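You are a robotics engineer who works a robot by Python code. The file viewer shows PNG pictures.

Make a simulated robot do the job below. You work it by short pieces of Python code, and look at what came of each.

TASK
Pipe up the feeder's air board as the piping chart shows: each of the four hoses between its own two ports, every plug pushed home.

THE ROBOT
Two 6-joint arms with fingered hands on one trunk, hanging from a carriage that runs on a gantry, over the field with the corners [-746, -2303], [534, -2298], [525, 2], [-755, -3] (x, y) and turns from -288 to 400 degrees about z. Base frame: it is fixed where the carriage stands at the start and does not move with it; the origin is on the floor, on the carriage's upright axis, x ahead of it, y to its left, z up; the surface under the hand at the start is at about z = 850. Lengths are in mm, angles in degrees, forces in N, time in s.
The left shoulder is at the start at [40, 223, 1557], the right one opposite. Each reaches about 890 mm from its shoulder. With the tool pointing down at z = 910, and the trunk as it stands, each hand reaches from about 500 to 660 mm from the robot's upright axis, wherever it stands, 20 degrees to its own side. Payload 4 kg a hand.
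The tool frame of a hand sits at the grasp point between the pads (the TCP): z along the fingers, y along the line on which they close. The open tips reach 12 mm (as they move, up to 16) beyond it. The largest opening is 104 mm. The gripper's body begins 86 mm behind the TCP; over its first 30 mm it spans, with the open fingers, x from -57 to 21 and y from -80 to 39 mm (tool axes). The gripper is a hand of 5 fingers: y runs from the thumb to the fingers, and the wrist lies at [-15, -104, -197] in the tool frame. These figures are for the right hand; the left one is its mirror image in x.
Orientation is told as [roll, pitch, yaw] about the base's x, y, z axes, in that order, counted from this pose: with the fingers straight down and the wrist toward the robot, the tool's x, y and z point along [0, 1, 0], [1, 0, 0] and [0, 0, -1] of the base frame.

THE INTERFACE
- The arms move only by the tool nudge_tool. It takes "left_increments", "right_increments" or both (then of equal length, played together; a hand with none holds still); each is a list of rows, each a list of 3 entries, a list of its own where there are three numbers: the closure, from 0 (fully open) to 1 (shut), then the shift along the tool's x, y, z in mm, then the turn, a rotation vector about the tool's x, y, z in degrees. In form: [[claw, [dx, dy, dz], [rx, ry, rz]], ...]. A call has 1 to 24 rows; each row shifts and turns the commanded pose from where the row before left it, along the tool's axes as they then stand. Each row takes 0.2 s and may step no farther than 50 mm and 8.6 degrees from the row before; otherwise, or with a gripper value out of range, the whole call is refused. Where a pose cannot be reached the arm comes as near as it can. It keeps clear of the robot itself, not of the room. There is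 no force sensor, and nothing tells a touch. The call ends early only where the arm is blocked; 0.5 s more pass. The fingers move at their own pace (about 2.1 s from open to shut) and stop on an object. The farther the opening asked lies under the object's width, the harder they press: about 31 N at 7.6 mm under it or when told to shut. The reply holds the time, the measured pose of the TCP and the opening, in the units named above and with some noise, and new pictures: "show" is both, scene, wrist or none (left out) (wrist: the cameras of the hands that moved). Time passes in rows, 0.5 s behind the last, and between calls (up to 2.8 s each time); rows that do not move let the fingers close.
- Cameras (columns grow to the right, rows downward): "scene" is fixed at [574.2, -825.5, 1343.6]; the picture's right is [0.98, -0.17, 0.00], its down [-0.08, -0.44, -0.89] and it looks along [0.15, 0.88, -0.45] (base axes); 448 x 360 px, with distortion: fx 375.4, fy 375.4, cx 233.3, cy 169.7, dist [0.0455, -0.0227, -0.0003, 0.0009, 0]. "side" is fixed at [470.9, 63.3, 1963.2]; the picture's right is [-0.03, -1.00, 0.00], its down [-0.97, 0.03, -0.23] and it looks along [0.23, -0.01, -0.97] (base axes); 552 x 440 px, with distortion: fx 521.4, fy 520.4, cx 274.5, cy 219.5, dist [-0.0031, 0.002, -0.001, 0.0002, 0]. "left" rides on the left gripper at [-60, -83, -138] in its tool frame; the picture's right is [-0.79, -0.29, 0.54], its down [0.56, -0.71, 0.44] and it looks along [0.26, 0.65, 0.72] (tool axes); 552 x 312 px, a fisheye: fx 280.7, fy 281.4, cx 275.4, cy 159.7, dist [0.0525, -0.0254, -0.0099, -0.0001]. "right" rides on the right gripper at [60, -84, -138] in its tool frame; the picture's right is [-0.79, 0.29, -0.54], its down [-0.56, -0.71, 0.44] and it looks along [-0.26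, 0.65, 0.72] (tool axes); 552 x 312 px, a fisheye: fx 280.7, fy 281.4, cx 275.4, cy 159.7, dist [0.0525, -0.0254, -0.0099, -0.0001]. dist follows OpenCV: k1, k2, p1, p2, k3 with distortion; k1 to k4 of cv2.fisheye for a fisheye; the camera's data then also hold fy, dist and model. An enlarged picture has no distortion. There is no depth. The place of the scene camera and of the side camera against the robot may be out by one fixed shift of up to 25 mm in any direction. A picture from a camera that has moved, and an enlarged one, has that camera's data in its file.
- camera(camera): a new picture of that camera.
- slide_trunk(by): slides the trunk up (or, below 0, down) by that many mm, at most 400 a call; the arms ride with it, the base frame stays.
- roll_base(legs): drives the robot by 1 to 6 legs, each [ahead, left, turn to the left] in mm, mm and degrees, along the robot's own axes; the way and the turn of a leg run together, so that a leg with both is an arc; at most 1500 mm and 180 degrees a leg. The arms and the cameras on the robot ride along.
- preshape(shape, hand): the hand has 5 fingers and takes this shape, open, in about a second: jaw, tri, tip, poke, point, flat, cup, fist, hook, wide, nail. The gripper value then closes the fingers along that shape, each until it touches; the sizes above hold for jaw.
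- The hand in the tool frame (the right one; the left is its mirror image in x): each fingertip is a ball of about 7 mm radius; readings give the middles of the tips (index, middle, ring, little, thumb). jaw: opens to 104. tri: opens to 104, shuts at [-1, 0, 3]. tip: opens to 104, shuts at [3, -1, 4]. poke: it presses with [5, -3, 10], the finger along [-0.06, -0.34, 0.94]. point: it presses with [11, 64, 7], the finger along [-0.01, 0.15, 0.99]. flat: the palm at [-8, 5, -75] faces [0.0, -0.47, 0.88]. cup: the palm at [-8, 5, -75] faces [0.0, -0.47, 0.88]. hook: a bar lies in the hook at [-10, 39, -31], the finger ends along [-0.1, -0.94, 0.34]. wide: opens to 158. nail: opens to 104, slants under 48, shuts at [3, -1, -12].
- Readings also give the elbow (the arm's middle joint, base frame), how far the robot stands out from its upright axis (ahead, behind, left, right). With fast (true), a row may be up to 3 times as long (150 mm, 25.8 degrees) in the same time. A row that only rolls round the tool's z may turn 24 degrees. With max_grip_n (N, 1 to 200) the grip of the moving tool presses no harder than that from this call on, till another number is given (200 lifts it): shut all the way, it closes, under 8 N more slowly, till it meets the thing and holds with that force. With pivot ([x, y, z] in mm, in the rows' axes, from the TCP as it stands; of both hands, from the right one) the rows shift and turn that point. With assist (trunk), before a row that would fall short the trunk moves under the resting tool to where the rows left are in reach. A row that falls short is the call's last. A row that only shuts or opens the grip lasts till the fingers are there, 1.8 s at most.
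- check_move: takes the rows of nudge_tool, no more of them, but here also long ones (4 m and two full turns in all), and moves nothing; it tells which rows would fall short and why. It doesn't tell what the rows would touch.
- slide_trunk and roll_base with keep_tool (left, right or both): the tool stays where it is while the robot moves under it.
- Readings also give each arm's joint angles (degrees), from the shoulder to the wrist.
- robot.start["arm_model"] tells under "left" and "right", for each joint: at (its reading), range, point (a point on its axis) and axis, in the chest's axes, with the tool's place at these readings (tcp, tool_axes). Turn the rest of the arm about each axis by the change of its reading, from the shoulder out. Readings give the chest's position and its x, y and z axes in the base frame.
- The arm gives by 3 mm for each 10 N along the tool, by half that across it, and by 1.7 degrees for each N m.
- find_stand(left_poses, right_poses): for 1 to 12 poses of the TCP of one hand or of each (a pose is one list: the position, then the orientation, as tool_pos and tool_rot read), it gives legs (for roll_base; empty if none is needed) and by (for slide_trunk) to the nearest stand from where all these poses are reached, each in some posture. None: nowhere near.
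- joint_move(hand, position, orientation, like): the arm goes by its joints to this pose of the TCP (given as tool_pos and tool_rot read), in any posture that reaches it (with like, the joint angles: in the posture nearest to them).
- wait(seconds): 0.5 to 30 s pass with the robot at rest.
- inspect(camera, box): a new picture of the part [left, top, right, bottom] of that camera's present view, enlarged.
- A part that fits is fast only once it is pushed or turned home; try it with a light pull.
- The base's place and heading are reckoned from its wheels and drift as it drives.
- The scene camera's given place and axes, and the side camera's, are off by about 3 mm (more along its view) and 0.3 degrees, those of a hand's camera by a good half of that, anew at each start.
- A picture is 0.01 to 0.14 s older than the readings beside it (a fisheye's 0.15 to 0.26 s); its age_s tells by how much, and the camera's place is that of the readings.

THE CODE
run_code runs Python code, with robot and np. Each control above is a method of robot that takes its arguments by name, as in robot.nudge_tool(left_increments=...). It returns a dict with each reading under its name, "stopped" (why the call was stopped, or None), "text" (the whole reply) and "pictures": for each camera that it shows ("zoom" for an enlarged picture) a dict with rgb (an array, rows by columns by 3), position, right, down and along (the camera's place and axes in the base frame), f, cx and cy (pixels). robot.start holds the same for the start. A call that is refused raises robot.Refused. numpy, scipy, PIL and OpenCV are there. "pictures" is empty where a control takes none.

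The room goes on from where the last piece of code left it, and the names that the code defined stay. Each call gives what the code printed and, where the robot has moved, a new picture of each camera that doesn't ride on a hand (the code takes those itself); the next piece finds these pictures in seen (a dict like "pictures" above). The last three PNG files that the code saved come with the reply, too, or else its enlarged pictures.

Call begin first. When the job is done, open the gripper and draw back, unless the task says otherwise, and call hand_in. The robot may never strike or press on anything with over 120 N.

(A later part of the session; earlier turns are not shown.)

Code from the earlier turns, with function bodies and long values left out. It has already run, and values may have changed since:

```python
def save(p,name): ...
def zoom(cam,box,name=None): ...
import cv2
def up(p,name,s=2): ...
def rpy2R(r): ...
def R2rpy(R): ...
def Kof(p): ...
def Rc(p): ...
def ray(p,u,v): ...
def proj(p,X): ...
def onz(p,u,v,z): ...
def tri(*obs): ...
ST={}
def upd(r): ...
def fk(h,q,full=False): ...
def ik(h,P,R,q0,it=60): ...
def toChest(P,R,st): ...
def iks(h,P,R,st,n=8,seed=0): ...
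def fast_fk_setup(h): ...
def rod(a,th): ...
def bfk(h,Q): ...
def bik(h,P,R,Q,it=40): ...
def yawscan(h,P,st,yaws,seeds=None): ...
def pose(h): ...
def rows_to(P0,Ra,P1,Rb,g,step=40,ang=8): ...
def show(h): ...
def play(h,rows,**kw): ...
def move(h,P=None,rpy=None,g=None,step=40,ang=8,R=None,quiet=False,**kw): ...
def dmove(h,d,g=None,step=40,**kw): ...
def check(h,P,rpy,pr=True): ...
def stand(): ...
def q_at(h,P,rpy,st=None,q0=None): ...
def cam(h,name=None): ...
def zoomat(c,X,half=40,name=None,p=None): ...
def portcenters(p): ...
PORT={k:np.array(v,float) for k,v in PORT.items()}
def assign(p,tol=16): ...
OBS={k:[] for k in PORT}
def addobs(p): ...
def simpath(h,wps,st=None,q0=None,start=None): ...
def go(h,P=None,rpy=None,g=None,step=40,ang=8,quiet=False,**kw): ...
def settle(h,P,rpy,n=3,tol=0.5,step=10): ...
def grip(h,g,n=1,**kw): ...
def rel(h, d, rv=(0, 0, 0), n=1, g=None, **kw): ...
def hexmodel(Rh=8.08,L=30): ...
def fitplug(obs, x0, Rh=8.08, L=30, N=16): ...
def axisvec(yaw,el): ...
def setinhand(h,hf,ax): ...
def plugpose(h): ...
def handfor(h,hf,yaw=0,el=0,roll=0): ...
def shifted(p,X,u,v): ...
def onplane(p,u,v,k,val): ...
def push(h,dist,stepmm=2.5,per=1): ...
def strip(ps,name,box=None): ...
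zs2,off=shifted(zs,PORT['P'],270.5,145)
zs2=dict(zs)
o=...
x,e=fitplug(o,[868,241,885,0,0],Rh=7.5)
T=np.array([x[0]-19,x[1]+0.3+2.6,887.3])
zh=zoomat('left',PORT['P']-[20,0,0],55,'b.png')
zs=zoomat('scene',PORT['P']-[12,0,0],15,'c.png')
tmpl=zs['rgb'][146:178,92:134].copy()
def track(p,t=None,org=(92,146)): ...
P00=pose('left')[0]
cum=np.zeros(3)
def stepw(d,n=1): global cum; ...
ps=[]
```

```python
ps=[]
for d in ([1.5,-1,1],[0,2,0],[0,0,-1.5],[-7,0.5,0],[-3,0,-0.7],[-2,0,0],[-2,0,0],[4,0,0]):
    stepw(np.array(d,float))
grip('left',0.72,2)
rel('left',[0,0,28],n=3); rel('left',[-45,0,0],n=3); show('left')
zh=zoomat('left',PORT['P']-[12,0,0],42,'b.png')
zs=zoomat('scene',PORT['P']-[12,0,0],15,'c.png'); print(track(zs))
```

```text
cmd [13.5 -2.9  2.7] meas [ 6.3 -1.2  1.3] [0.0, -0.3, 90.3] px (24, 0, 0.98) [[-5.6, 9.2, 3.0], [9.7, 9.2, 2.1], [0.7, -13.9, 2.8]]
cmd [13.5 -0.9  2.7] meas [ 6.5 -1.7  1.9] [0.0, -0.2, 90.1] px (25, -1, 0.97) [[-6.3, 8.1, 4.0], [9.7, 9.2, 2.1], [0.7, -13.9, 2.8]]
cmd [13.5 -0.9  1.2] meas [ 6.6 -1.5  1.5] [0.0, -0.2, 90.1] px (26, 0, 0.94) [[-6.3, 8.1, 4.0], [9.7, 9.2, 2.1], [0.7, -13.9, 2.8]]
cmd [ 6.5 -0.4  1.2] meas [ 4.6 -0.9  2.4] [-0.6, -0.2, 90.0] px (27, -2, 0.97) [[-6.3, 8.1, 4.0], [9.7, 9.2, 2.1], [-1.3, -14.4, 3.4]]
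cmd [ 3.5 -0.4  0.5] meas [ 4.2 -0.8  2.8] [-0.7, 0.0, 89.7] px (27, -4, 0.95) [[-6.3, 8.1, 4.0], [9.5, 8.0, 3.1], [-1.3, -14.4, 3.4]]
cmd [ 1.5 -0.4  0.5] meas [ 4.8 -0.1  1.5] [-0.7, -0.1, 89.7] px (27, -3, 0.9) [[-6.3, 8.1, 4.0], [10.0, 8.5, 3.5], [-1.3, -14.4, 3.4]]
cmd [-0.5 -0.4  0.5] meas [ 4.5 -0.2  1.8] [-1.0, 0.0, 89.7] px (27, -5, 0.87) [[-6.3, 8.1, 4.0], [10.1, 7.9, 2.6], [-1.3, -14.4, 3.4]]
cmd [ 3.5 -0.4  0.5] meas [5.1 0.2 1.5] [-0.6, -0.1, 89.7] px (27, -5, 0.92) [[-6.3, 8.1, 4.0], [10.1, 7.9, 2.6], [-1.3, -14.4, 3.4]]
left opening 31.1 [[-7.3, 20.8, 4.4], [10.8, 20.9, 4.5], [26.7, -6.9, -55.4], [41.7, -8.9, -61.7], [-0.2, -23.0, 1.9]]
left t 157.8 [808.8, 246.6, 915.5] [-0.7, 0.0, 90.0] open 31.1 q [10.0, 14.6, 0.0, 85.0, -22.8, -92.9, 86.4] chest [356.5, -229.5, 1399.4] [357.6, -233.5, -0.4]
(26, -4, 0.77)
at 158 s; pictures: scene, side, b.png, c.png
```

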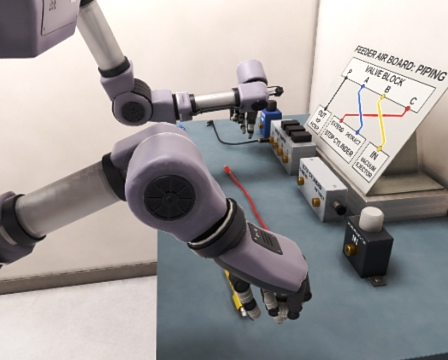

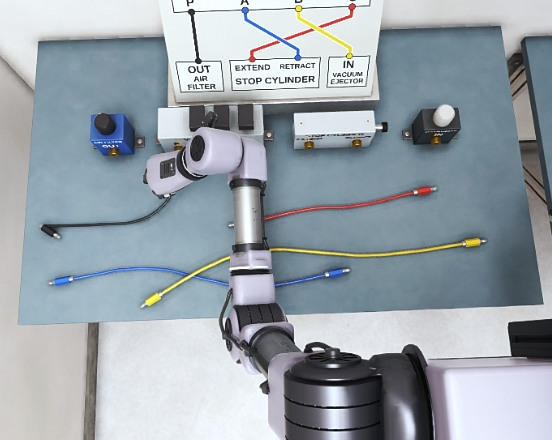

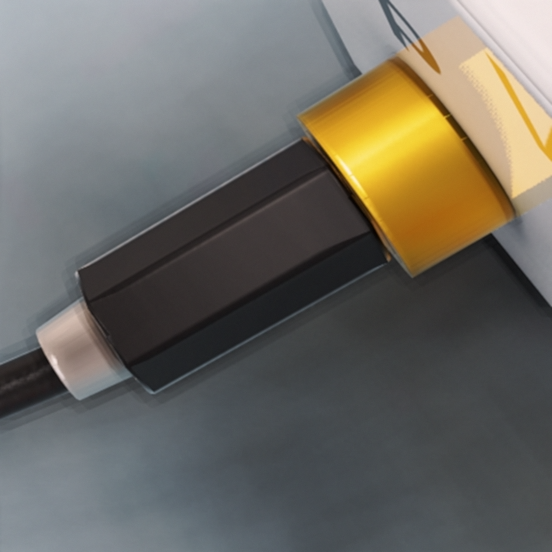

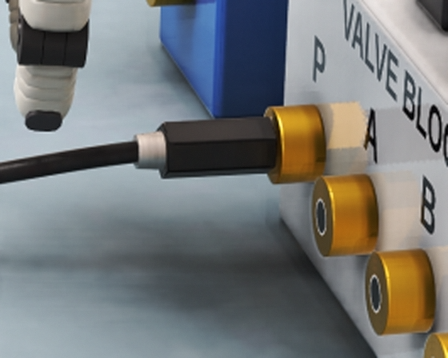

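```python
go('left',[770,260,950],[0,0,70],step=25)
zq=zoom('side',[20,195,110,265],'a.png')
SOFF=np.array([-8.,-17.,0])
print(onz(zq,130,190,857)+SOFF)
for st in [(357,-100,0,1400),(357,0,0,1400),(357,-30,0,1450),(330,0,0,1400)]:
    print(st,[q_at('left',P,[0,0,y],st) for P,y in [([725,530,846],-35),([740,430,860],-110),([740,430,846],60),([760,400,846],-80),([850,385,886],90)]])
```

```text
left t 158.9 [769.9, 260.5, 949.8] [0.0, -0.1, 69.9] open 31.1 q [-3.2, 24.8, 0.0, 104.4, -10.7, -89.7, 73.0] chest [356.6, -229.7, 1399.4] [357.7, -233.6, -0.4]
[726.15 545.65 857.  ]
(357, -100, 0, 1400) [([7, 52, 50, 94, -62, -83], True, 37), ([31, 36, 39, 56, -105, -137], True, 24), ([-11, 27, 89, -8, -63, 72], True, 97), ([17, 39, 57, 74, -89, -103], True, 49), ([18, 13, 68, -25, -85, 88], True, 99)]
(357, 0, 0, 1400) [([-13, 52, 82, 86, -48, -59], True, 58), ([14, 32, 72, 64, -106, -115], True, 68), ([-11, 12, 96, -22, -69, 69], True, 96), ([6, 33, 80, 70, -86, -87], True, 80), ([17, 1, 72, -36, -89, 90], True, 106)]
(357, -30, 0, 1450) [([-1, 45, 61, 88, -54, -76], True, 50), ([23, 29, 48, 56, -100, -131], True, 40), ([-9, 15, 83, -22, -59, 73], True, 89), ([13, 31, 61, 68, -83, -101], True, 59), ([18, 4, 61, -34, -80, 95], True, 93)]
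(330, 0, 0, 1400) [([-6, 48, 77, 82, -53, -59], True, 61), ([21, 29, 64, 59, -107, -118], True, 59), ([-6, 11, 91, -23, -69, 68], True, 97), ([12, 31, 74, 67, -87, -90], True, 75), ([22, 1, 65, -36, -87, 92], True, 98)]
at 159 s; pictures: scene, side, a.png
```

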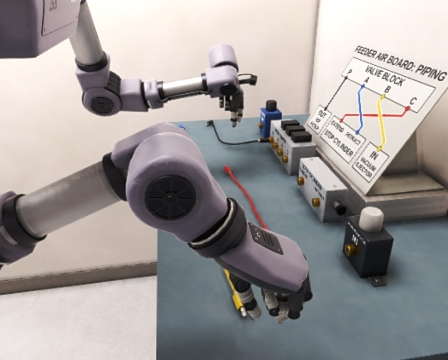

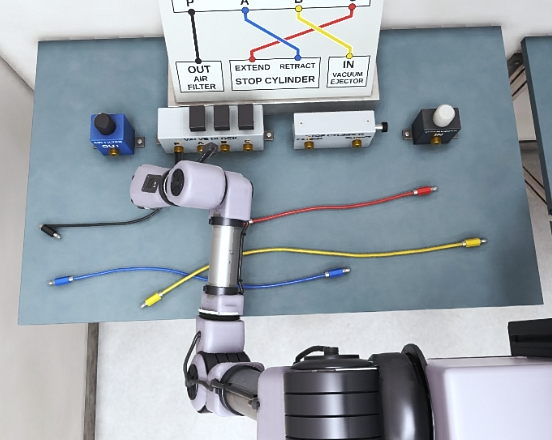

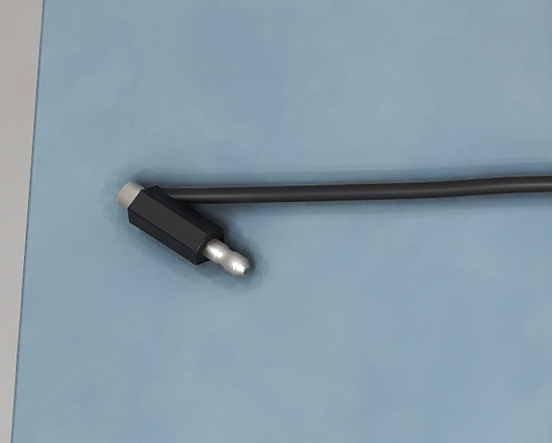

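```python
for st in [(357,-10,0,1400),(300,-10,0,1400),(300,-10,0,1350),(270,-10,0,1350),(300,-10,10,1400),(300,-10,20,1400)]:
    print(st,[q_at('left',P,[0,0,y],st) for P,y in [([726,475,846],0),([790,450,930],0),([690,450,846],0),([715,520,846],90),([850,385,886],90)]])
```

```text
(357, -10, 0, 1400) [([-23, 41, 98, 33, -37, 9], True, 64), ([-14, 42, 107, 33, -53, 14], True, 79), ([-31, 40, 104, 26, -34, 16], True, 67), ([-6, 23, 87, -14, -82, 94], True, 101), ([17, 2, 72, -35, -89, 90], True, 106)]
(300, -10, 0, 1400) [([-10, 35, 91, 35, -43, 1], True, 71), ([0, 34, 97, 32, -59, 5], True, 88), ([-18, 35, 98, 30, -42, 7], True, 73), ([5, 20, 75, -18, -80, 91], True, 102), ([28, 2, 56, -36, -84, 93], True, 86)]
(300, -10, 0, 1350) [([-14, 42, 100, 35, -47, 9], True, 76), ([0, 40, 104, 35, -64, 10], True, 79), ([-22, 43, 107, 30, -45, 17], True, 78), ([4, 22, 85, -15, -89, 89], True, 100), ([28, 2, 65, -35, -92, 88], True, 98)]
(270, -10, 0, 1350) [([-6, 38, 95, 36, -51, 4], True, 79), ([7, 35, 98, 33, -67, 5], True, 88), ([-15, 39, 103, 31, -49, 11], True, 81), ([10, 21, 79, -17, -87, 87], True, 101), ([34, 2, 55, -35, -89, 90], True, 84)]
(300, -10, 10, 1400) [([5, 22, 84, 31, -53, -15], True, 84), ([15, 18, 88, 24, -67, -11], True, 99), ([-3, 22, 93, 28, -53, -11], True, 86), ([16, 9, 64, -29, -75, 84], True, 96), ([38, -7, 38, -44, -77, 95], True, 60)]
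(300, -10, 20, 1400) [([17, 10, 74, 25, -57, -27], True, 90), ([25, 4, 77, 17, -68, -22], True, 104), ([9, 9, 85, 24, -59, -24], True, 93), ([26, -1, 51, -39, -68, 82], True, 80), ([56, -15, 2, -52, -63, 109], False, 0)]
at 159 s; pictures: none, as the robot has not moved
```

```python
def drive(x,y,hd=0):
    x0,y0,h0=ST['robot x, y, heading']; c,s=np.cos(np.radians(h0)),np.sin(np.radians(h0)); dx,dy=x-x0,y-y0
    legs=[[float(c*dx+s*dy),float(-s*dx+c*dy),0]]
    if abs(hd-h0)>1: legs.append([0,0,float(hd-h0)])
    r=upd(robot.roll_base(legs=legs)); upd(robot.wait(seconds=1)); show('left'); show('right'); return r
drive(310,-12)
upd(robot.preshape(shape='nail',hand='left')); grip('left',0.78,2,max_grip_n=200)
go('left',[735,500,920],[0,0,30],step=25)
p=cam('left','a.png'); zk1=zoomat('left',[715,500,855],60,'b.png',p)
```

```text
left t 161.9 [719.8, 486.2, 951.3] [0.1, -0.1, 70.0] open 31.1 q [-3.2, 24.8, 0.0, 104.4, -10.7, -89.8, 73.1] chest [308.3, -5.2, 1398.8] [306.7, -4.3, -0.1]
right t 161.9 [621.1, -280.7, 970.4] [-0.2, 0.0, -0.3] open 14.4 q [-27.0, 1.6, 0.0, 139.1, 0.5, -75.0, 1.3] chest [308.3, -5.2, 1398.8] [306.7, -4.3, -0.1]
left opening 22.0 [[-7.3, 17.8, -12.1], [9.6, -3.7, -46.5], [25.8, -6.6, -54.9], [42.3, -10.0, -63.5], [-0.7, -19.3, -13.5]]
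left t 167.5 [734.6, 500.4, 919.7] [0.2, 0.0, 29.9] open 22.0 q [-12.6, 38.1, 0.0, 102.7, 11.6, -59.6, 45.5] chest [308.4, -5.3, 1398.8] [306.7, -4.3, -0.1]
at 167 s; pictures: scene, side, a.png, b.png
```

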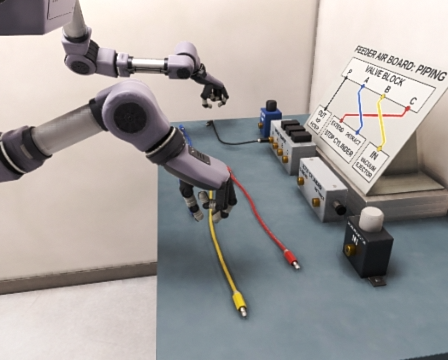

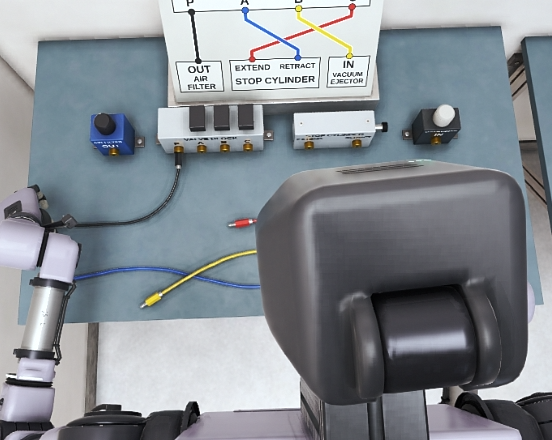

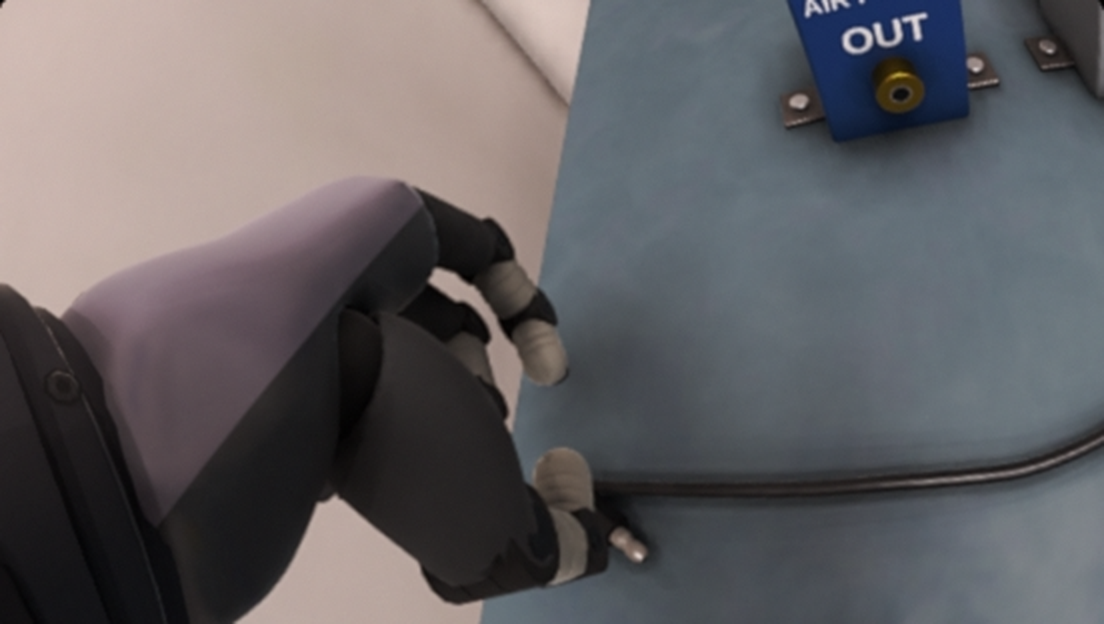

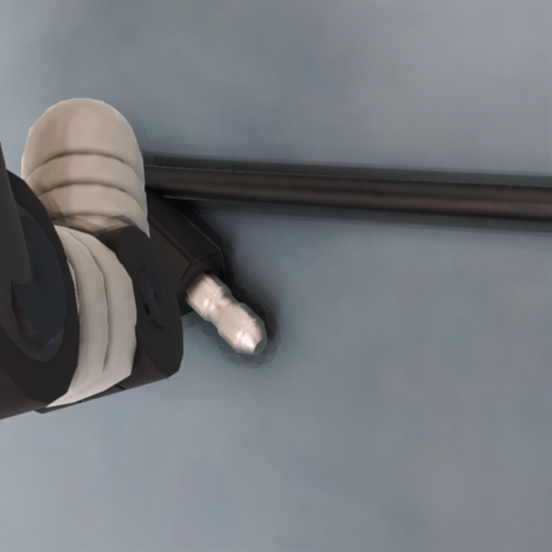

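```python
for uv in [(150,180),(350,193),(540,202)]: print(onz(zk1,*uv,854.5))
print('tip',onz(zk1,256,350,857))
zo=zoomat('left',PORT['OUT'],40,None,p); print(addobs(zo))
a=onz(zk1,350,193,854.5); b=onz(zk1,540,202,854.5); d=(a-b)/np.linalg.norm(a-b); c=a+d*(474-a[1])/d[1]; yaw=np.degrees(np.arctan2(d[1],d[0]))-90; print(c,yaw)
PIN=np.array([-3.8,-0.7,-12.])
def nailgrab(h,c,yaw,zt=845.0,g=0.76,F=5,hover=22):
    pin=PIN*[1 if h=='left' else -1,1,1]; T=np.array(c,float)-rpy2R([0,0,yaw])@pin; 
    go(h,[T[0],T[1],zt+hover],[0,0,yaw],g=g,step=20,quiet=True)
    move(h,[T[0],T[1],zt+6],[0,0,yaw],step=8,quiet=True)
    P,_=pose(h); rel(h,[T[0]-P[0],T[1]-P[1],zt-0.7-P[2]],n=2); show(h)
    return T
T=nailgrab('left',c,yaw,g=0.8)
zoomat('left',c,55,'a.png')
grip('left',1.0,3,max_grip_n=5)
rel('left',[0,0,24],n=3); show('left'); print(ST['left_fingertips'])
zoomat('left',c+[0,0,24],55,'b.png'); zoomat('scene',c+[0,20,10],20,'c.png');
```

```text
[731.76 524.74 854.5 ]
[730.95 482.83 854.5 ]
[730.86 450.19 854.5 ]
tip [702.75 498.18 857.  ]
{'OUT': (np.float64(283.1), np.float64(333.9))}
[730.93 474.   854.5 ] -0.15656470869507189
left t 170.5 [731.6, 478.4, 845.0] [-0.1, -0.2, 0.0] open 21.5 q [-11.2, 35.6, 0.0, 91.5, 34.5, -42.9, 1.6] chest [308.3, -5.1, 1398.8] [306.7, -4.3, -0.1]
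left opening 0.0 [[-5.5, 3.4, -11.4], [9.5, -3.6, -51.8], [26.3, -7.7, -59.0], [41.9, -10.2, -66.4], [-0.6, -11.2, -13.0]]
left t 173.6 [731.5, 477.6, 868.4] [-0.4, 0.5, 0.2] open 0.0 q [-12.5, 38.6, 0.0, 95.7, 35.2, -45.4, 5.3] chest [308.3, -5.2, 1398.8] [306.7, -4.3, -0.1]
[[-5.5, 3.4, -11.4], [9.1, -2.6, -57.4], [27.3, -4.8, -63.1], [42.4, -7.9, -69.1], [-0.6, -11.2, -13.0]]
at 174 s; pictures: scene, side, a.png, b.png, c.png
```

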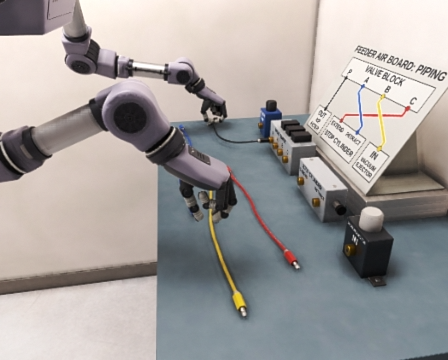

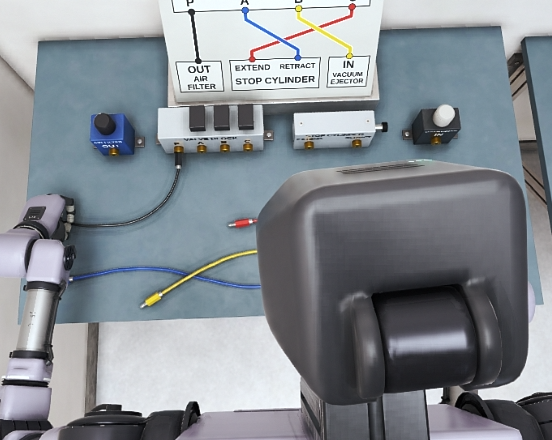

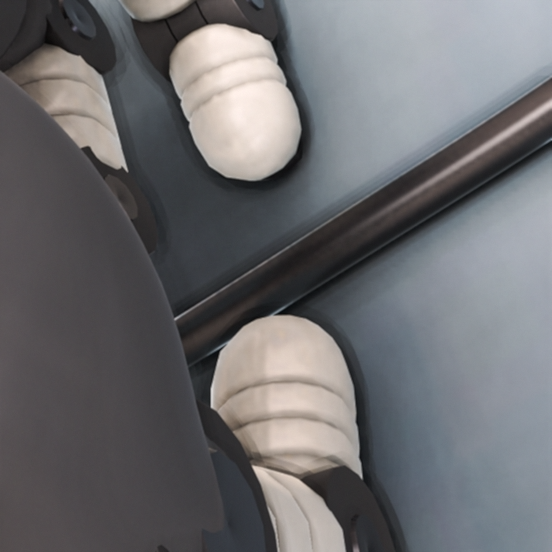

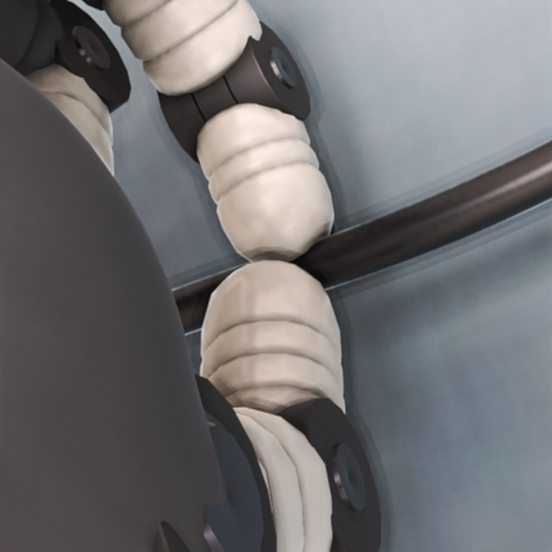

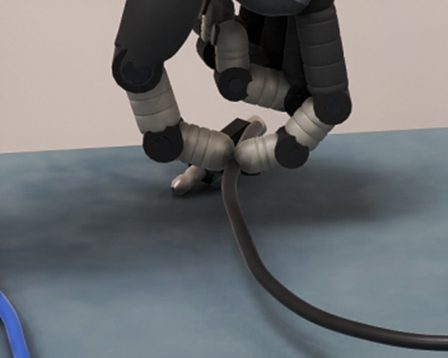

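```python
rel('left',[10,-10,60],n=8); upd(robot.wait(seconds=1)); show('left')
zoomat('scene',c+[10,20,50],30,'c.png'); cam('left','a.png');
```

```text
left t 176.8 [741.5, 466.3, 929.3] [-0.4, 0.4, 0.1] open 0.0 q [-14.1, 44.9, 0.0, 105.4, 35.2, -51.1, 14.3] chest [308.3, -5.2, 1398.8] [306.7, -4.3, -0.1]
at 178 s; pictures: scene, side, c.png, a.png
```

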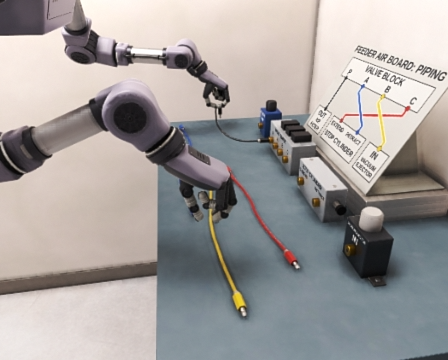

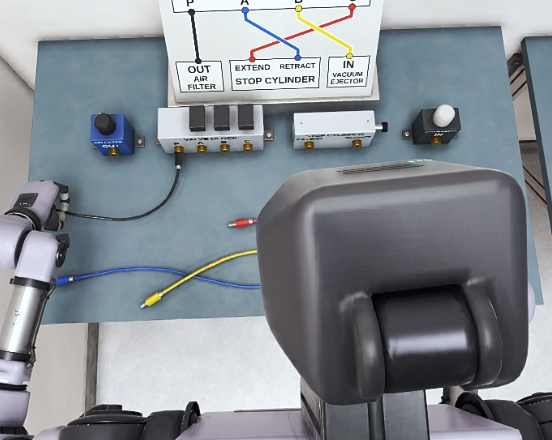

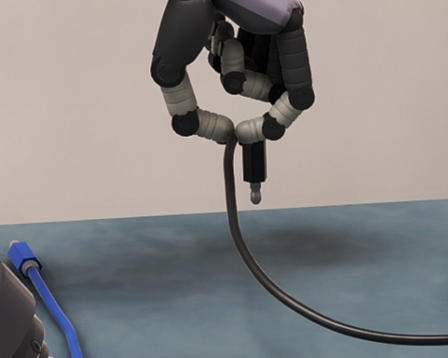

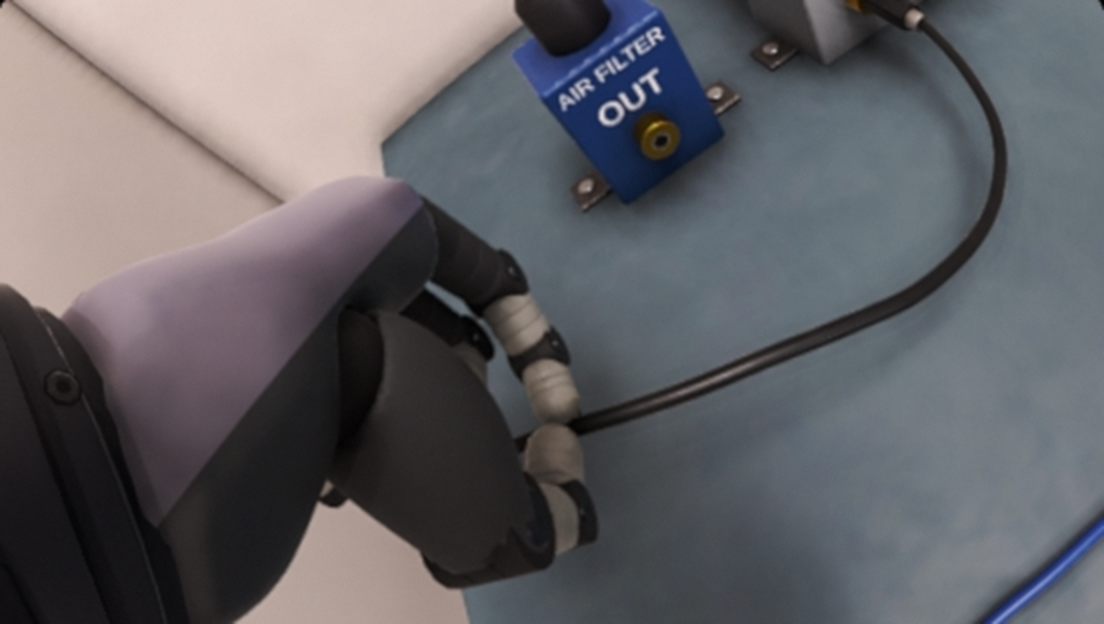

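```python
zo=zoomat('left',PORT['OUT'],40); print(addobs(zo)); print(tri(*OBS['OUT']))
zs=zoomat('scene',c+[10,20,50],30); zs['position']=zs['position']+off; print(onplane(zs,255,203,1,532))
print(simpath('left',[([755,462,900],[0,0,0]),([680,455,848],[0,0,0])]))
rel('left',[12,-4,-25],n=4)
for d in ([-4,0,-6],[-8,0,-5],[-10,-1,-5],[-10,-1,-7],[-10,-2,-8],[-10,-2,-10],[-10,-2,-9],[-8,-2,-6]): rel('left',d,n=2)
show('left')
zoomat('scene',c+[-20,20,10],30,'c.png');
```

```text
{'OUT': (np.float64(309.1), np.float64(311.0))}
(array([880.56, 380.6 , 880.67]), array([1.09, 1.09]))
[761.15 532.   867.51]
(True, [-23, 37, 99, 29, -52, 7], [-9, 41, 103, 34, -40, 11], 71)
left t 185.9 [683.3, 452.6, 847.7] [-0.4, 0.3, 0.1] open 0.0 q [-21.9, 37.1, 0.0, 101.0, 29.1, -40.6, 10.5] chest [308.3, -5.2, 1398.8] [306.7, -4.3, -0.1]
at 186 s; pictures: scene, side, c.png
```

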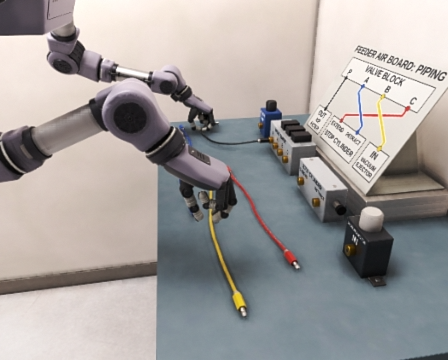

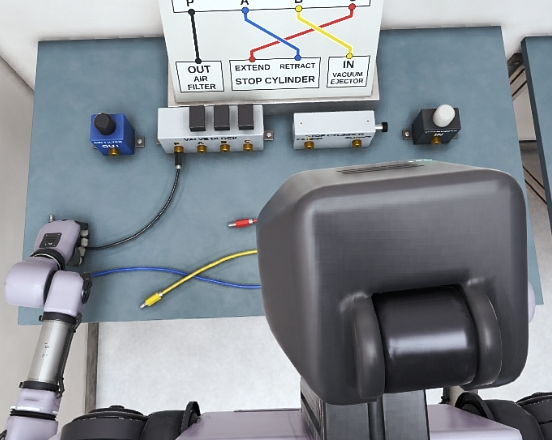

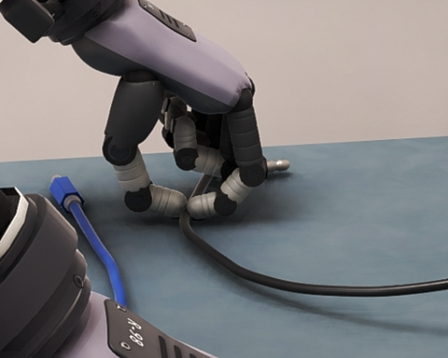

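```python
grip('left',0.8,2); rel('left',[0,0,50],n=4)
go('left',[715,500,905],[0,0,85],g=0.76,step=25); upd(robot.wait(seconds=0.5))
p=cam('left','a.png'); zk1=zoomat('left',[725,522,857],55,'b.png',p)
```

```text
left opening 21.1 [[-6.6, 16.8, -11.7], [10.2, -3.3, -47.0], [26.0, -7.0, -54.8], [42.0, -9.9, -62.1], [-1.4, -19.1, -13.0]]
left t 190.9 [715.0, 498.8, 905.2] [-0.3, 0.0, 84.8] open 24.6 q [-0.1, 21.3, 0.0, 93.1, -15.5, -89.6, 85.4] chest [308.6, -5.2, 1398.8] [306.7, -4.3, -0.1]
at 191 s; pictures: scene, side, a.png, b.png
```

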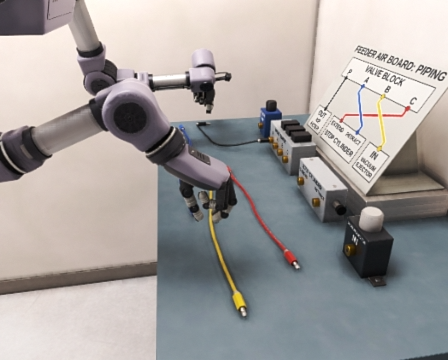

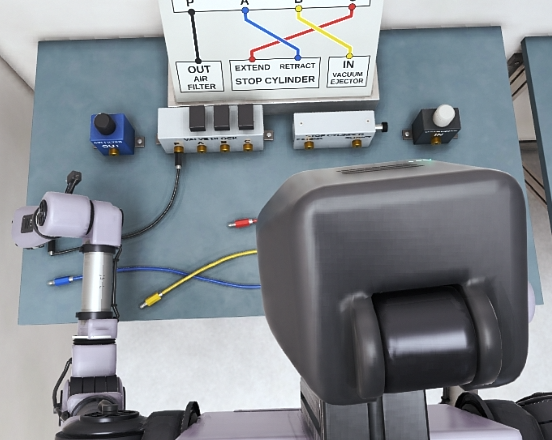

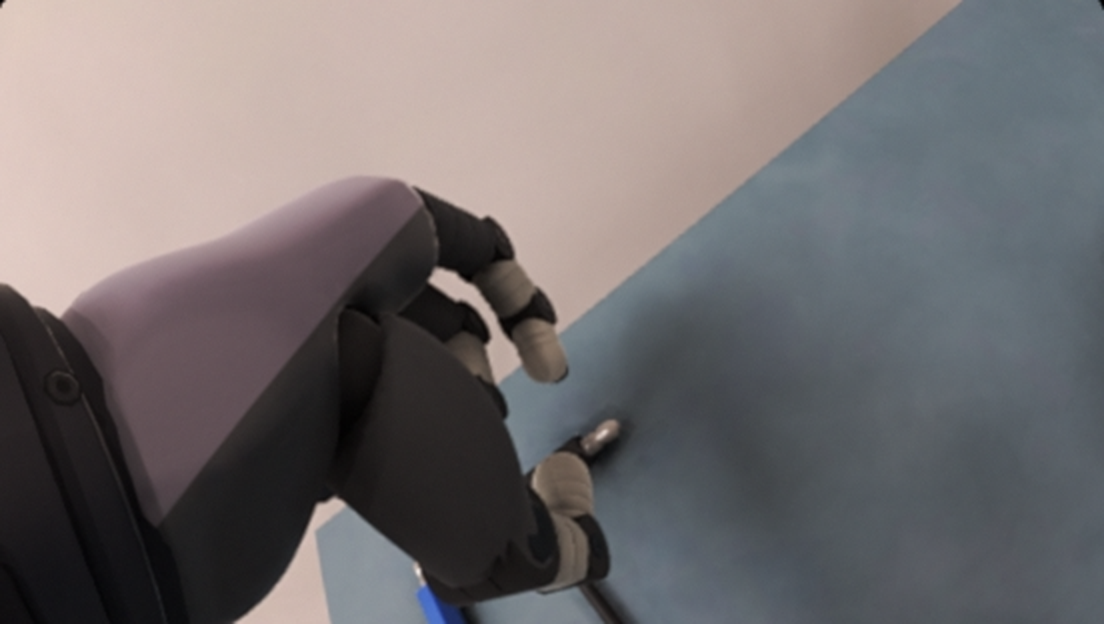

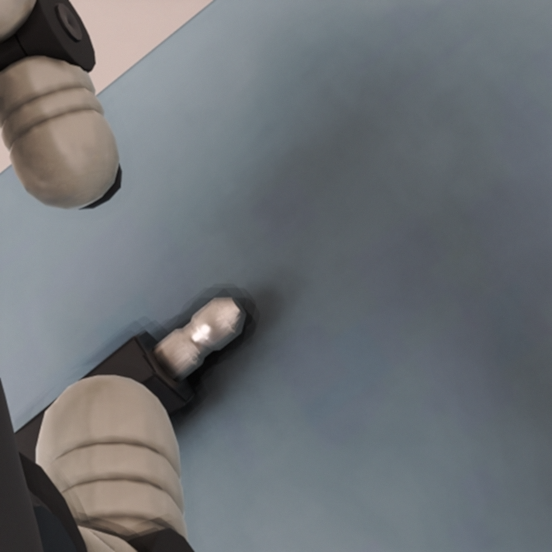

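```python
go('left',[675,525,890],[0,0,95],step=25); upd(robot.wait(seconds=0.5))
zk2=zoomat('left',[700,527,857],55,'b.png')
print(onz(zk1,239,307,857),onz(zk1,166,365,857))
```

```text
left t 192.2 [673.8, 525.4, 889.8] [0.3, -0.1, 95.0] open 24.6 q [-3.8, 25.1, 0.0, 92.4, -11.8, -92.7, 95.9] chest [308.3, -5.3, 1398.8] [306.7, -4.3, -0.1]
[717.5 518.6 857. ] [701.63 518.03 857.  ]
at 193 s; pictures: scene, side, b.png
```

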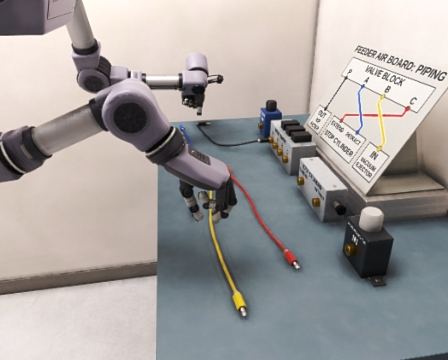

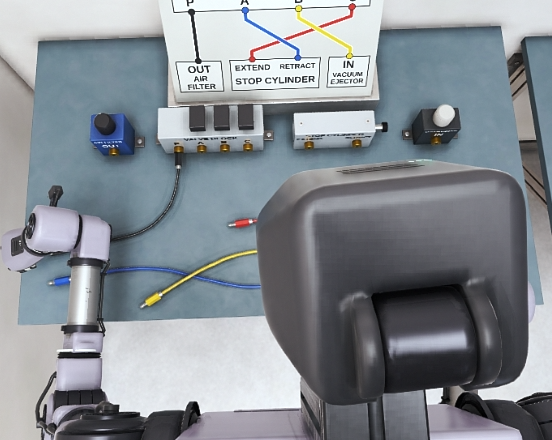

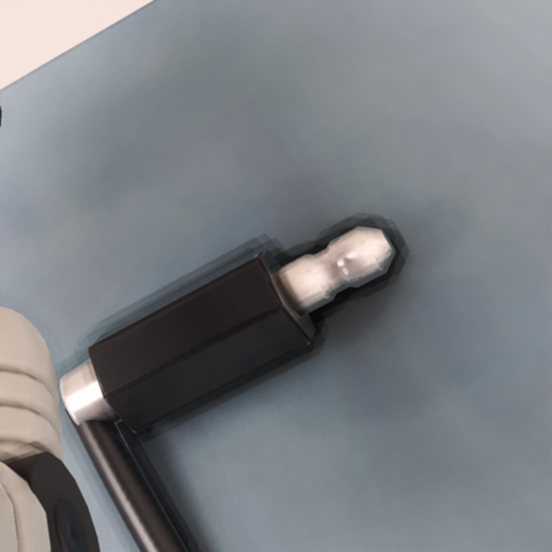

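```python
def lying(p,tip,hf,hb,z=857.0):
    t,f,b=[onz(p,*uv,z) for uv in (tip,hf,hb)]; ax=(t-b)/np.linalg.norm(t-b); yaw=np.degrees(np.arctan2(ax[1],ax[0]))
    f2=(t-16*ax+f+b+30*ax)/3; print('tip',t,'hf',f,'hb',b,'yaw',round(yaw,1)); return f2,ax,yaw
hf,ax,yw=lying(zk2,(390,240),(290,291),(112,388))
T=nailgrab('left',hf-14*ax,yw+90+14,g=0.76)
zoomat('left',hf,55,'a.png')
grip('left',1.0,3,max_grip_n=5); rel('left',[0,0,3]); grip('left',1.0,2,max_grip_n=12)
rel('left',[0,0,32],n=4); show('left'); print(ST['left_fingertips'])
zh=zoomat('left',hf+[0,0,35],55,'b.png'); zs=zoomat('scene',hf+[0,0,35],18,'c.png');
```

```text
tip [718.81 520.48 857.  ] hf [702.87 520.02 857.  ] hb [671.95 518.27 857.  ] yaw 2.7
left t 194.8 [684.5, 518.9, 845.1] [-0.1, 0.3, 106.8] open 24.6 q [3.1, 19.7, 0.0, 78.4, -15.9, -91.3, 105.2] chest [308.3, -5.2, 1398.8] [306.7, -4.3, -0.1]
left opening 10.8 [[-7.0, 10.4, -12.6], [9.7, -3.5, -52.9], [26.3, -7.0, -61.3], [42.4, -9.9, -65.9], [0.1, -15.5, -14.1]]
left opening 8.2 [[-6.5, 8.7, -11.7], [10.3, -1.4, -58.6], [26.6, -3.8, -64.9], [43.4, -6.5, -70.7], [1.4, -14.4, -12.7]]
left t 199.0 [683.7, 520.3, 880.7] [-0.2, 0.2, 106.8] open 8.2 q [2.2, 21.7, 0.0, 85.3, -14.1, -97.3, 103.6] chest [308.3, -5.1, 1398.8] [306.7, -4.3, -0.1]
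[[-6.5, 8.7, -11.7], [9.8, -2.0, -59.0], [26.6, -3.8, -64.9], [43.4, -6.5, -70.7], [1.4, -14.4, -12.7]]
at 199 s; pictures: scene, side, a.png, b.png, c.png
```

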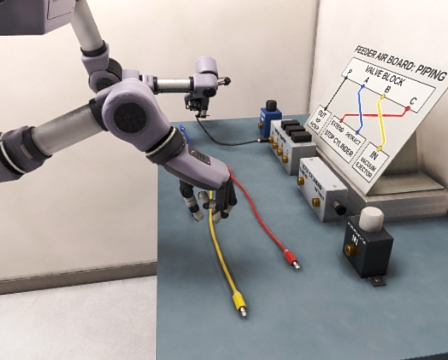

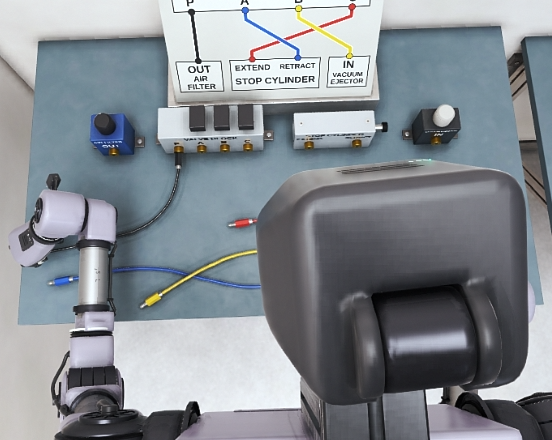

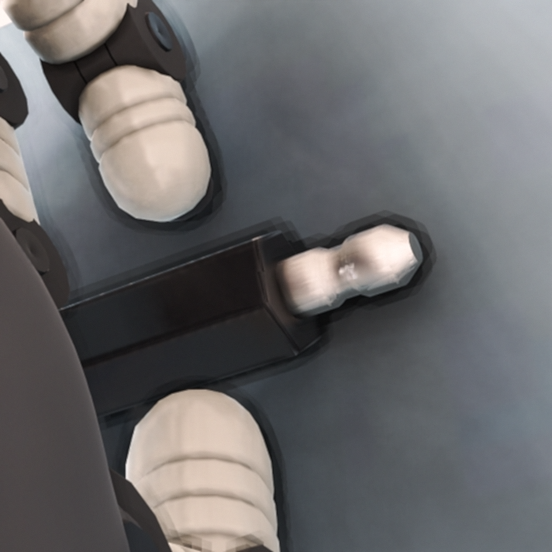

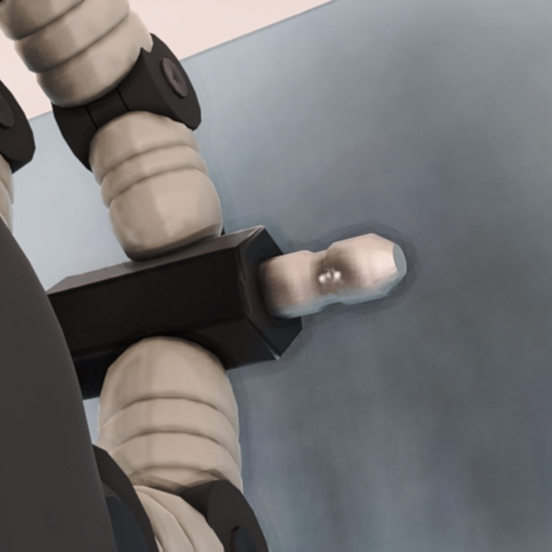

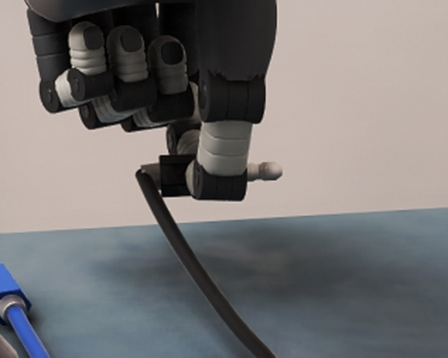

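```python
o=[(zh,'tip',399,260),(zh,'f',263,226),(zh,'f',239,254),(zh,'f',245,322),(zh,'f',278,359),(zh,'f',302,328),(zh,'b',68,277)]
x,e=fitplug(o,[*(hf+[0,0,35]),0,0],Rh=7.5); print(x,e)
setinhand('left',x[:3],axisvec(x[3],x[4]))
grip('left',1.0,1,max_grip_n=16)
print([onz(*ob,884.7) for ob in OBS['OUT']])
PORT['OUT']=np.mean([onz(*ob,884.7) for ob in OBS['OUT']],0)
T,rp=handfor('left',[760,430,905]); go('left',T,rp,step=12,ang=4)
T,rp=handfor('left',PORT['OUT']-[70,0,0]); go('left',T,rp,step=10,ang=4); upd(robot.wait(seconds=0.5))
p=cam('left','a.png')
zo=zoomat('left',PORT['OUT'],40,'b.png',p); print(assign(zo).keys())
zs=zoomat('scene',PORT['OUT']-[35,0,0],22,'c.png')
```

```text
[702.08 516.68 892.2   -5.16   3.78  12.33] 0.2107274096292382
in hand (array([-16.59,  -8.82, -11.41]), array([-0.93, -0.37, -0.06]))
left opening 8.0 [[-6.5, 8.7, -11.7], [9.8, -2.0, -59.0], [26.6, -3.8, -64.9], [43.4, -6.5, -70.7], [1.4, -14.4, -12.7]]
[array([876.72, 380.1 , 884.7 ]), array([875.41, 382.23, 884.7 ])]
left t 201.8 [740.7, 430.4, 895.5] [3.2, -1.0, 111.7] open 7.4 q [15.6, 7.8, 0.0, 75.3, -28.3, -105.4, 103.5] chest [308.2, -5.1, 1398.8] [306.7, -4.3, -0.1]
left t 203.7 [786.9, 382.6, 873.7] [3.2, -1.5, 112.0] open 6.9 q [24.1, 1.3, 0.0, 59.7, -33.7, -100.6, 109.1] chest [308.2, -5.2, 1398.8] [306.7, -4.3, -0.1]
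dict_keys([])
at 204 s; pictures: scene, side, a.png, b.png, c.png
```

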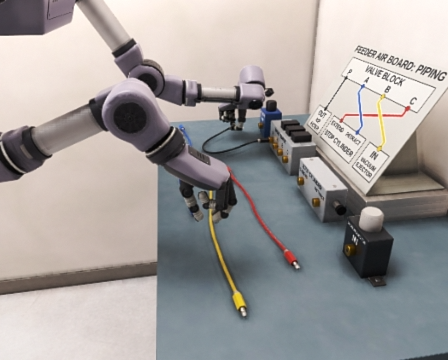

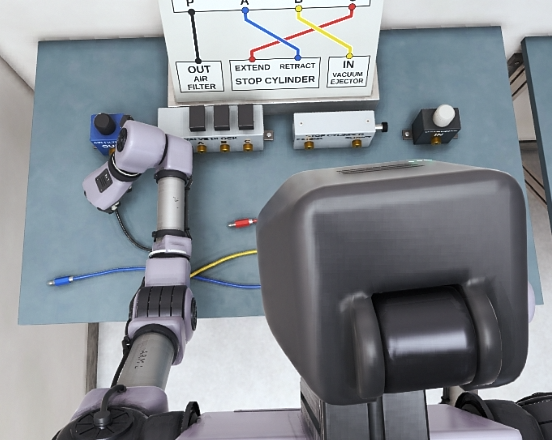

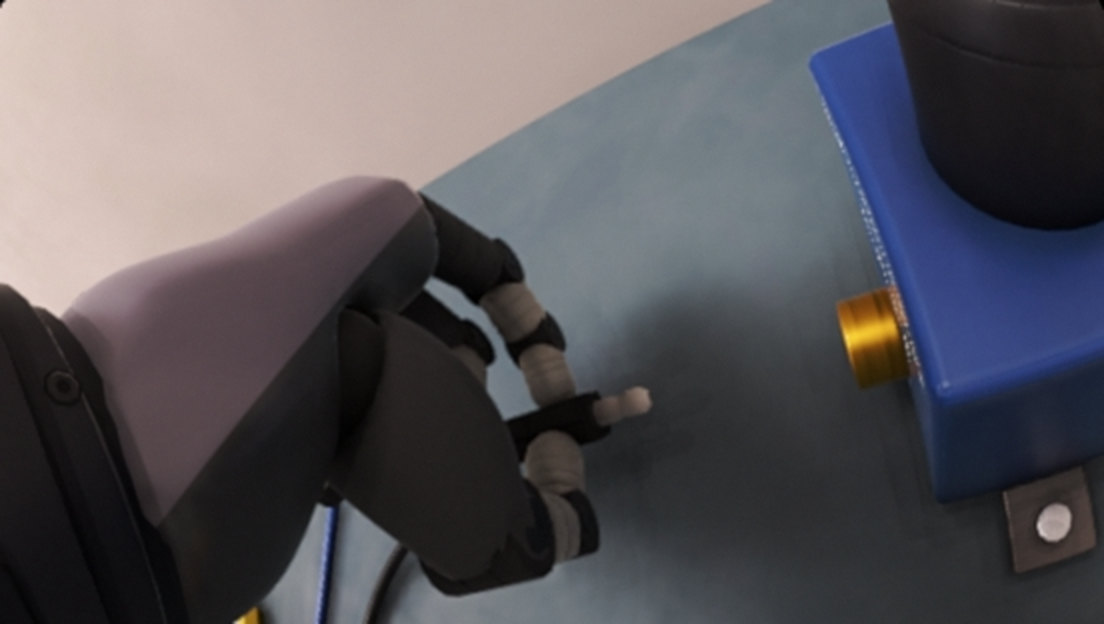

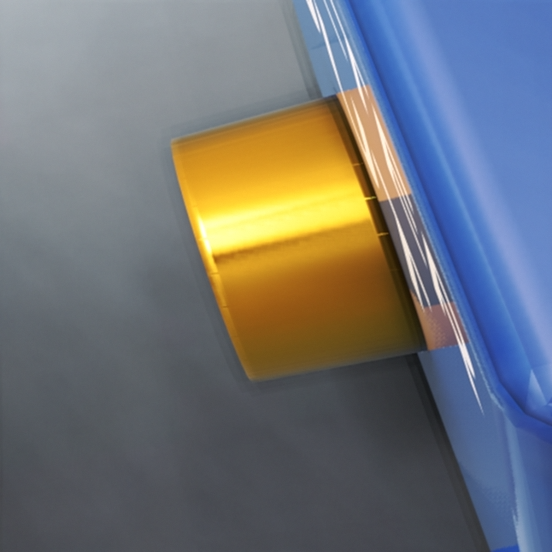

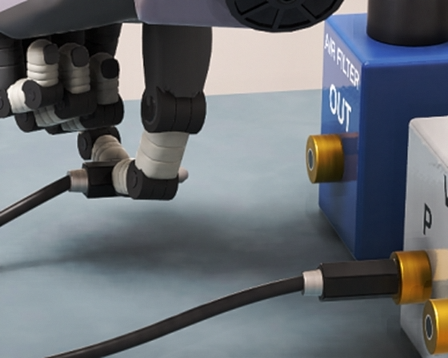

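```python
def midray(p,a,b):
    d=ray(p,*a)[1]+ray(p,*b)[1]; return proj(p,p['position']+100*d)
pc=midray(zo,(171,141),(252,381)); print(onz(zo,*pc,884.7), tri(*OBS['OUT'],(zo,*pc)))
zh=zoomat('left',plugpose('left')[0],55,'a.png'); print(plugpose('left'))
```

```text
[873.59 383.16 884.7 ] (array([873.6 , 381.66, 887.08]), array([1.24, 1.04, 0.41]))
(array([806.15, 380.98, 883.96]), array([1., 0., 0.]))
at 204 s; pictures: a.png
```

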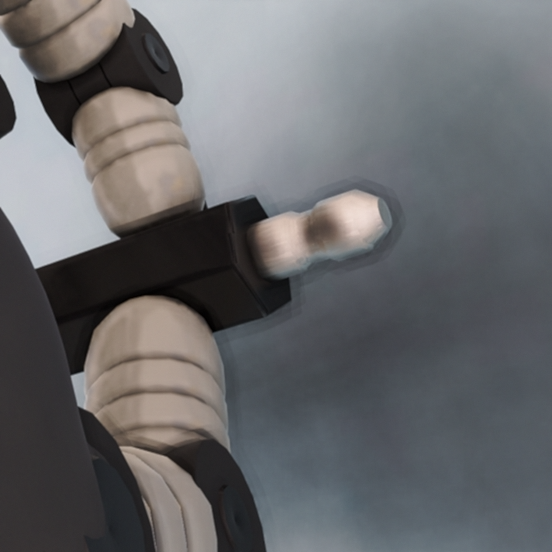

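```python
PORT['OUT']=onz(zo,*pc,885.3)
zs2,off=shifted(zs,PORT['OUT'],311.5,159); print(off)
o=[(zh,'tip',384,213),(zh,'f',254,196),(zh,'f',227,203),(zh,'f',234,265),(zh,'f',267,315),(zh,'f',291,300),(zs2,'tip',187,175),(zs2,'fe',68,182)]
x,e=fitplug(o,[*plugpose('left')[0],0,0],Rh=7.5); print(x,e, tri((zh,384,213),(zs2,187,175)))
setinhand('left',x[:3],axisvec(x[3],x[4]))
T,rp=handfor('left',PORT['OUT']-[20,0,0]); print(T,rp); go('left',T,rp,step=8,ang=3); upd(robot.wait(seconds=0.5))
def szoom(k,name=None,dx=-12,half=15):
    z=zoomat('scene',PORT[k]+[dx,0,0]-off,half,name); z['position']=z['position']+off; return z
zs=szoom('OUT','a.png'); zh=zoomat('left',plugpose('left')[0],55,'b.png')
hf,ax=plugpose('left'); print(hf,ax,proj(zs,[PORT['OUT'],PORT['OUT']-[4,0,0],PORT['OUT']-[57,0,0]]),proj(zh,[hf+16*ax,PORT['OUT']-[4,0,0]]))
```

```text
[-3.47 -1.64 -6.71]
[803.64 383.52 881.48   6.55  -2.41  58.95] 0.14070051834084393 (array([819.6 , 385.42, 880.6 ]), array([0.08, 0.08]))
in hand (array([-15.37,  -5.58,  -8.78]), array([-0.96, -0.27, -0.02]))
[837.17 384.14 876.81] [  0.99  -0.28 105.59]
left t 206.0 [838.2, 384.3, 878.2] [1.1, -0.6, 105.6] open 6.9 q [30.8, 1.1, 0.0, 49.4, -35.0, -92.1, 107.2] chest [308.3, -5.3, 1398.8] [306.7, -4.3, -0.1]
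[854.39 383.42 886.73] [ 1.  0. -0.] [[268.62 185.69]
 [255.29 186.51]
 [ 77.43 197.35]] [[397.21 226.2 ]
 [397.27 236.71]]
at 207 s; pictures: scene, side, a.png, b.png
```

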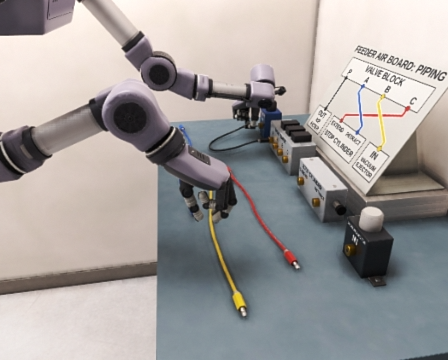

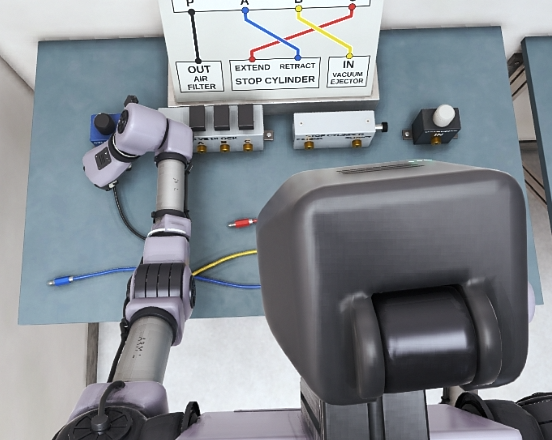

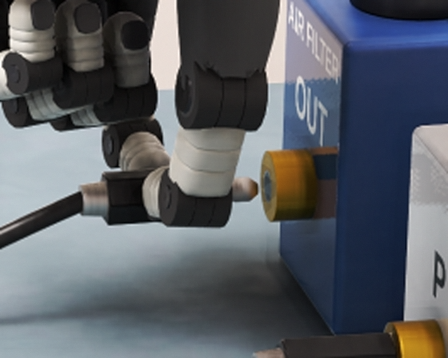

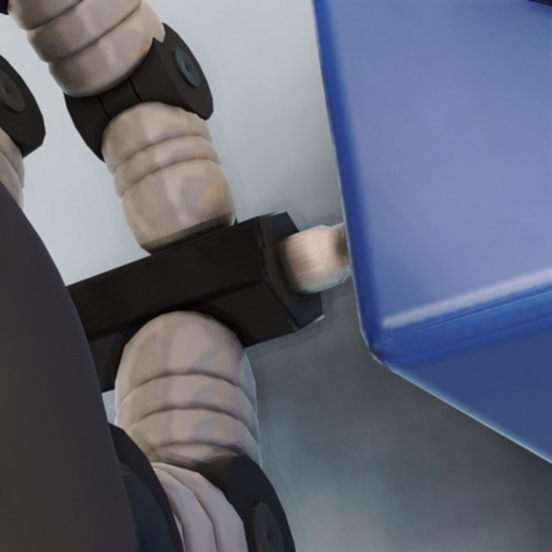

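```python
def settrack(k,p,uv):
    global TR,P00,cum,ps
    u,v=int(uv[0]),int(uv[1]); TR=dict(k=k,t=p['rgb'][v-15:v+15,u-18:u+22].copy(),org=(u-18,v-15),u0=u,v0=v); P00=pose(HAND)[0]; cum=np.zeros(3); ps=[]
def stepw(d,n=1):
    global cum
    d=np.array(d,float); rel(HAND,d,n=n); cum=cum+d; p=szoom(TR['k']); ps.append(p); t=track(p,TR['t'],TR['org'])
    home=proj(p,PORT[TR['k']]-[37,0,0]); sc=np.linalg.norm(proj(p,PORT[TR['k']]-[27,0,0])-home)/10
    gap=(home[0]-TR['u0']-t[0])/sc; dv=(TR['v0']+t[1]-proj(p,PORT[TR['k']]-[37+gap,0,0])[1])/sc
    m=pose(HAND)[0]-P00
    print('cmd',cum,'meas',m,'gap %.1f low %.1f'%(gap,dv),t,[ST[HAND+'_fingertips'][j] for j in (0,1,4)]); return gap,dv,cum[0]-m[0]
HAND='left'
settrack('OUT',zs,(81,200))
for d in ([0,-0.3,0.6],[3,0,0],[3,0,0],[3,0,0],[2,0,0],[2,0,0]): stepw(d)
strip(ps[1:],'a.png',[0,140,448,250])
```

```text
cmd [ 0.  -0.3  0.6] meas [ 0.   0.  -0.1] gap 19.0 low 0.8 (0, 0, 1.0) [[-7.3, 8.7, -10.7], [9.8, -2.0, -59.0], [-0.8, -12.7, -12.9]]
cmd [ 3.  -0.3  0.6] meas [ 3.6 -1.  -0.5] gap 16.0 low 0.1 (10, -3, 0.99) [[-7.3, 8.7, -10.7], [9.8, -2.0, -59.0], [-0.8, -12.7, -12.9]]
cmd [ 6.  -0.3  0.6] meas [ 6.1 -0.3 -0.8] gap 13.0 low 0.6 (20, -2, 0.99) [[-7.3, 8.7, -10.7], [9.8, -2.0, -59.0], [-0.8, -12.7, -12.9]]
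cmd [ 9.  -0.3  0.6] meas [ 7.6  0.1 -1. ] gap 11.8 low 1.0 (24, -1, 0.99) [[-7.3, 8.7, -10.7], [9.8, -2.0, -59.0], [-0.3, -12.8, -12.7]]
cmd [11.  -0.3  0.6] meas [ 8.1  0.  -1.5] gap 10.9 low 1.6 (27, 1, 0.99) [[-7.3, 8.7, -10.7], [9.8, -2.0, -59.0], [-0.3, -12.8, -12.7]]
cmd [13.  -0.3  0.6] meas [ 9.6 -0.4 -2.5] gap 10.6 low 2.3 (28, 3, 0.98) [[-7.3, 8.7, -10.7], [9.8, -2.0, -59.0], [-0.3, -12.8, -12.7]]
at 209 s; pictures: scene, side, a.png
```

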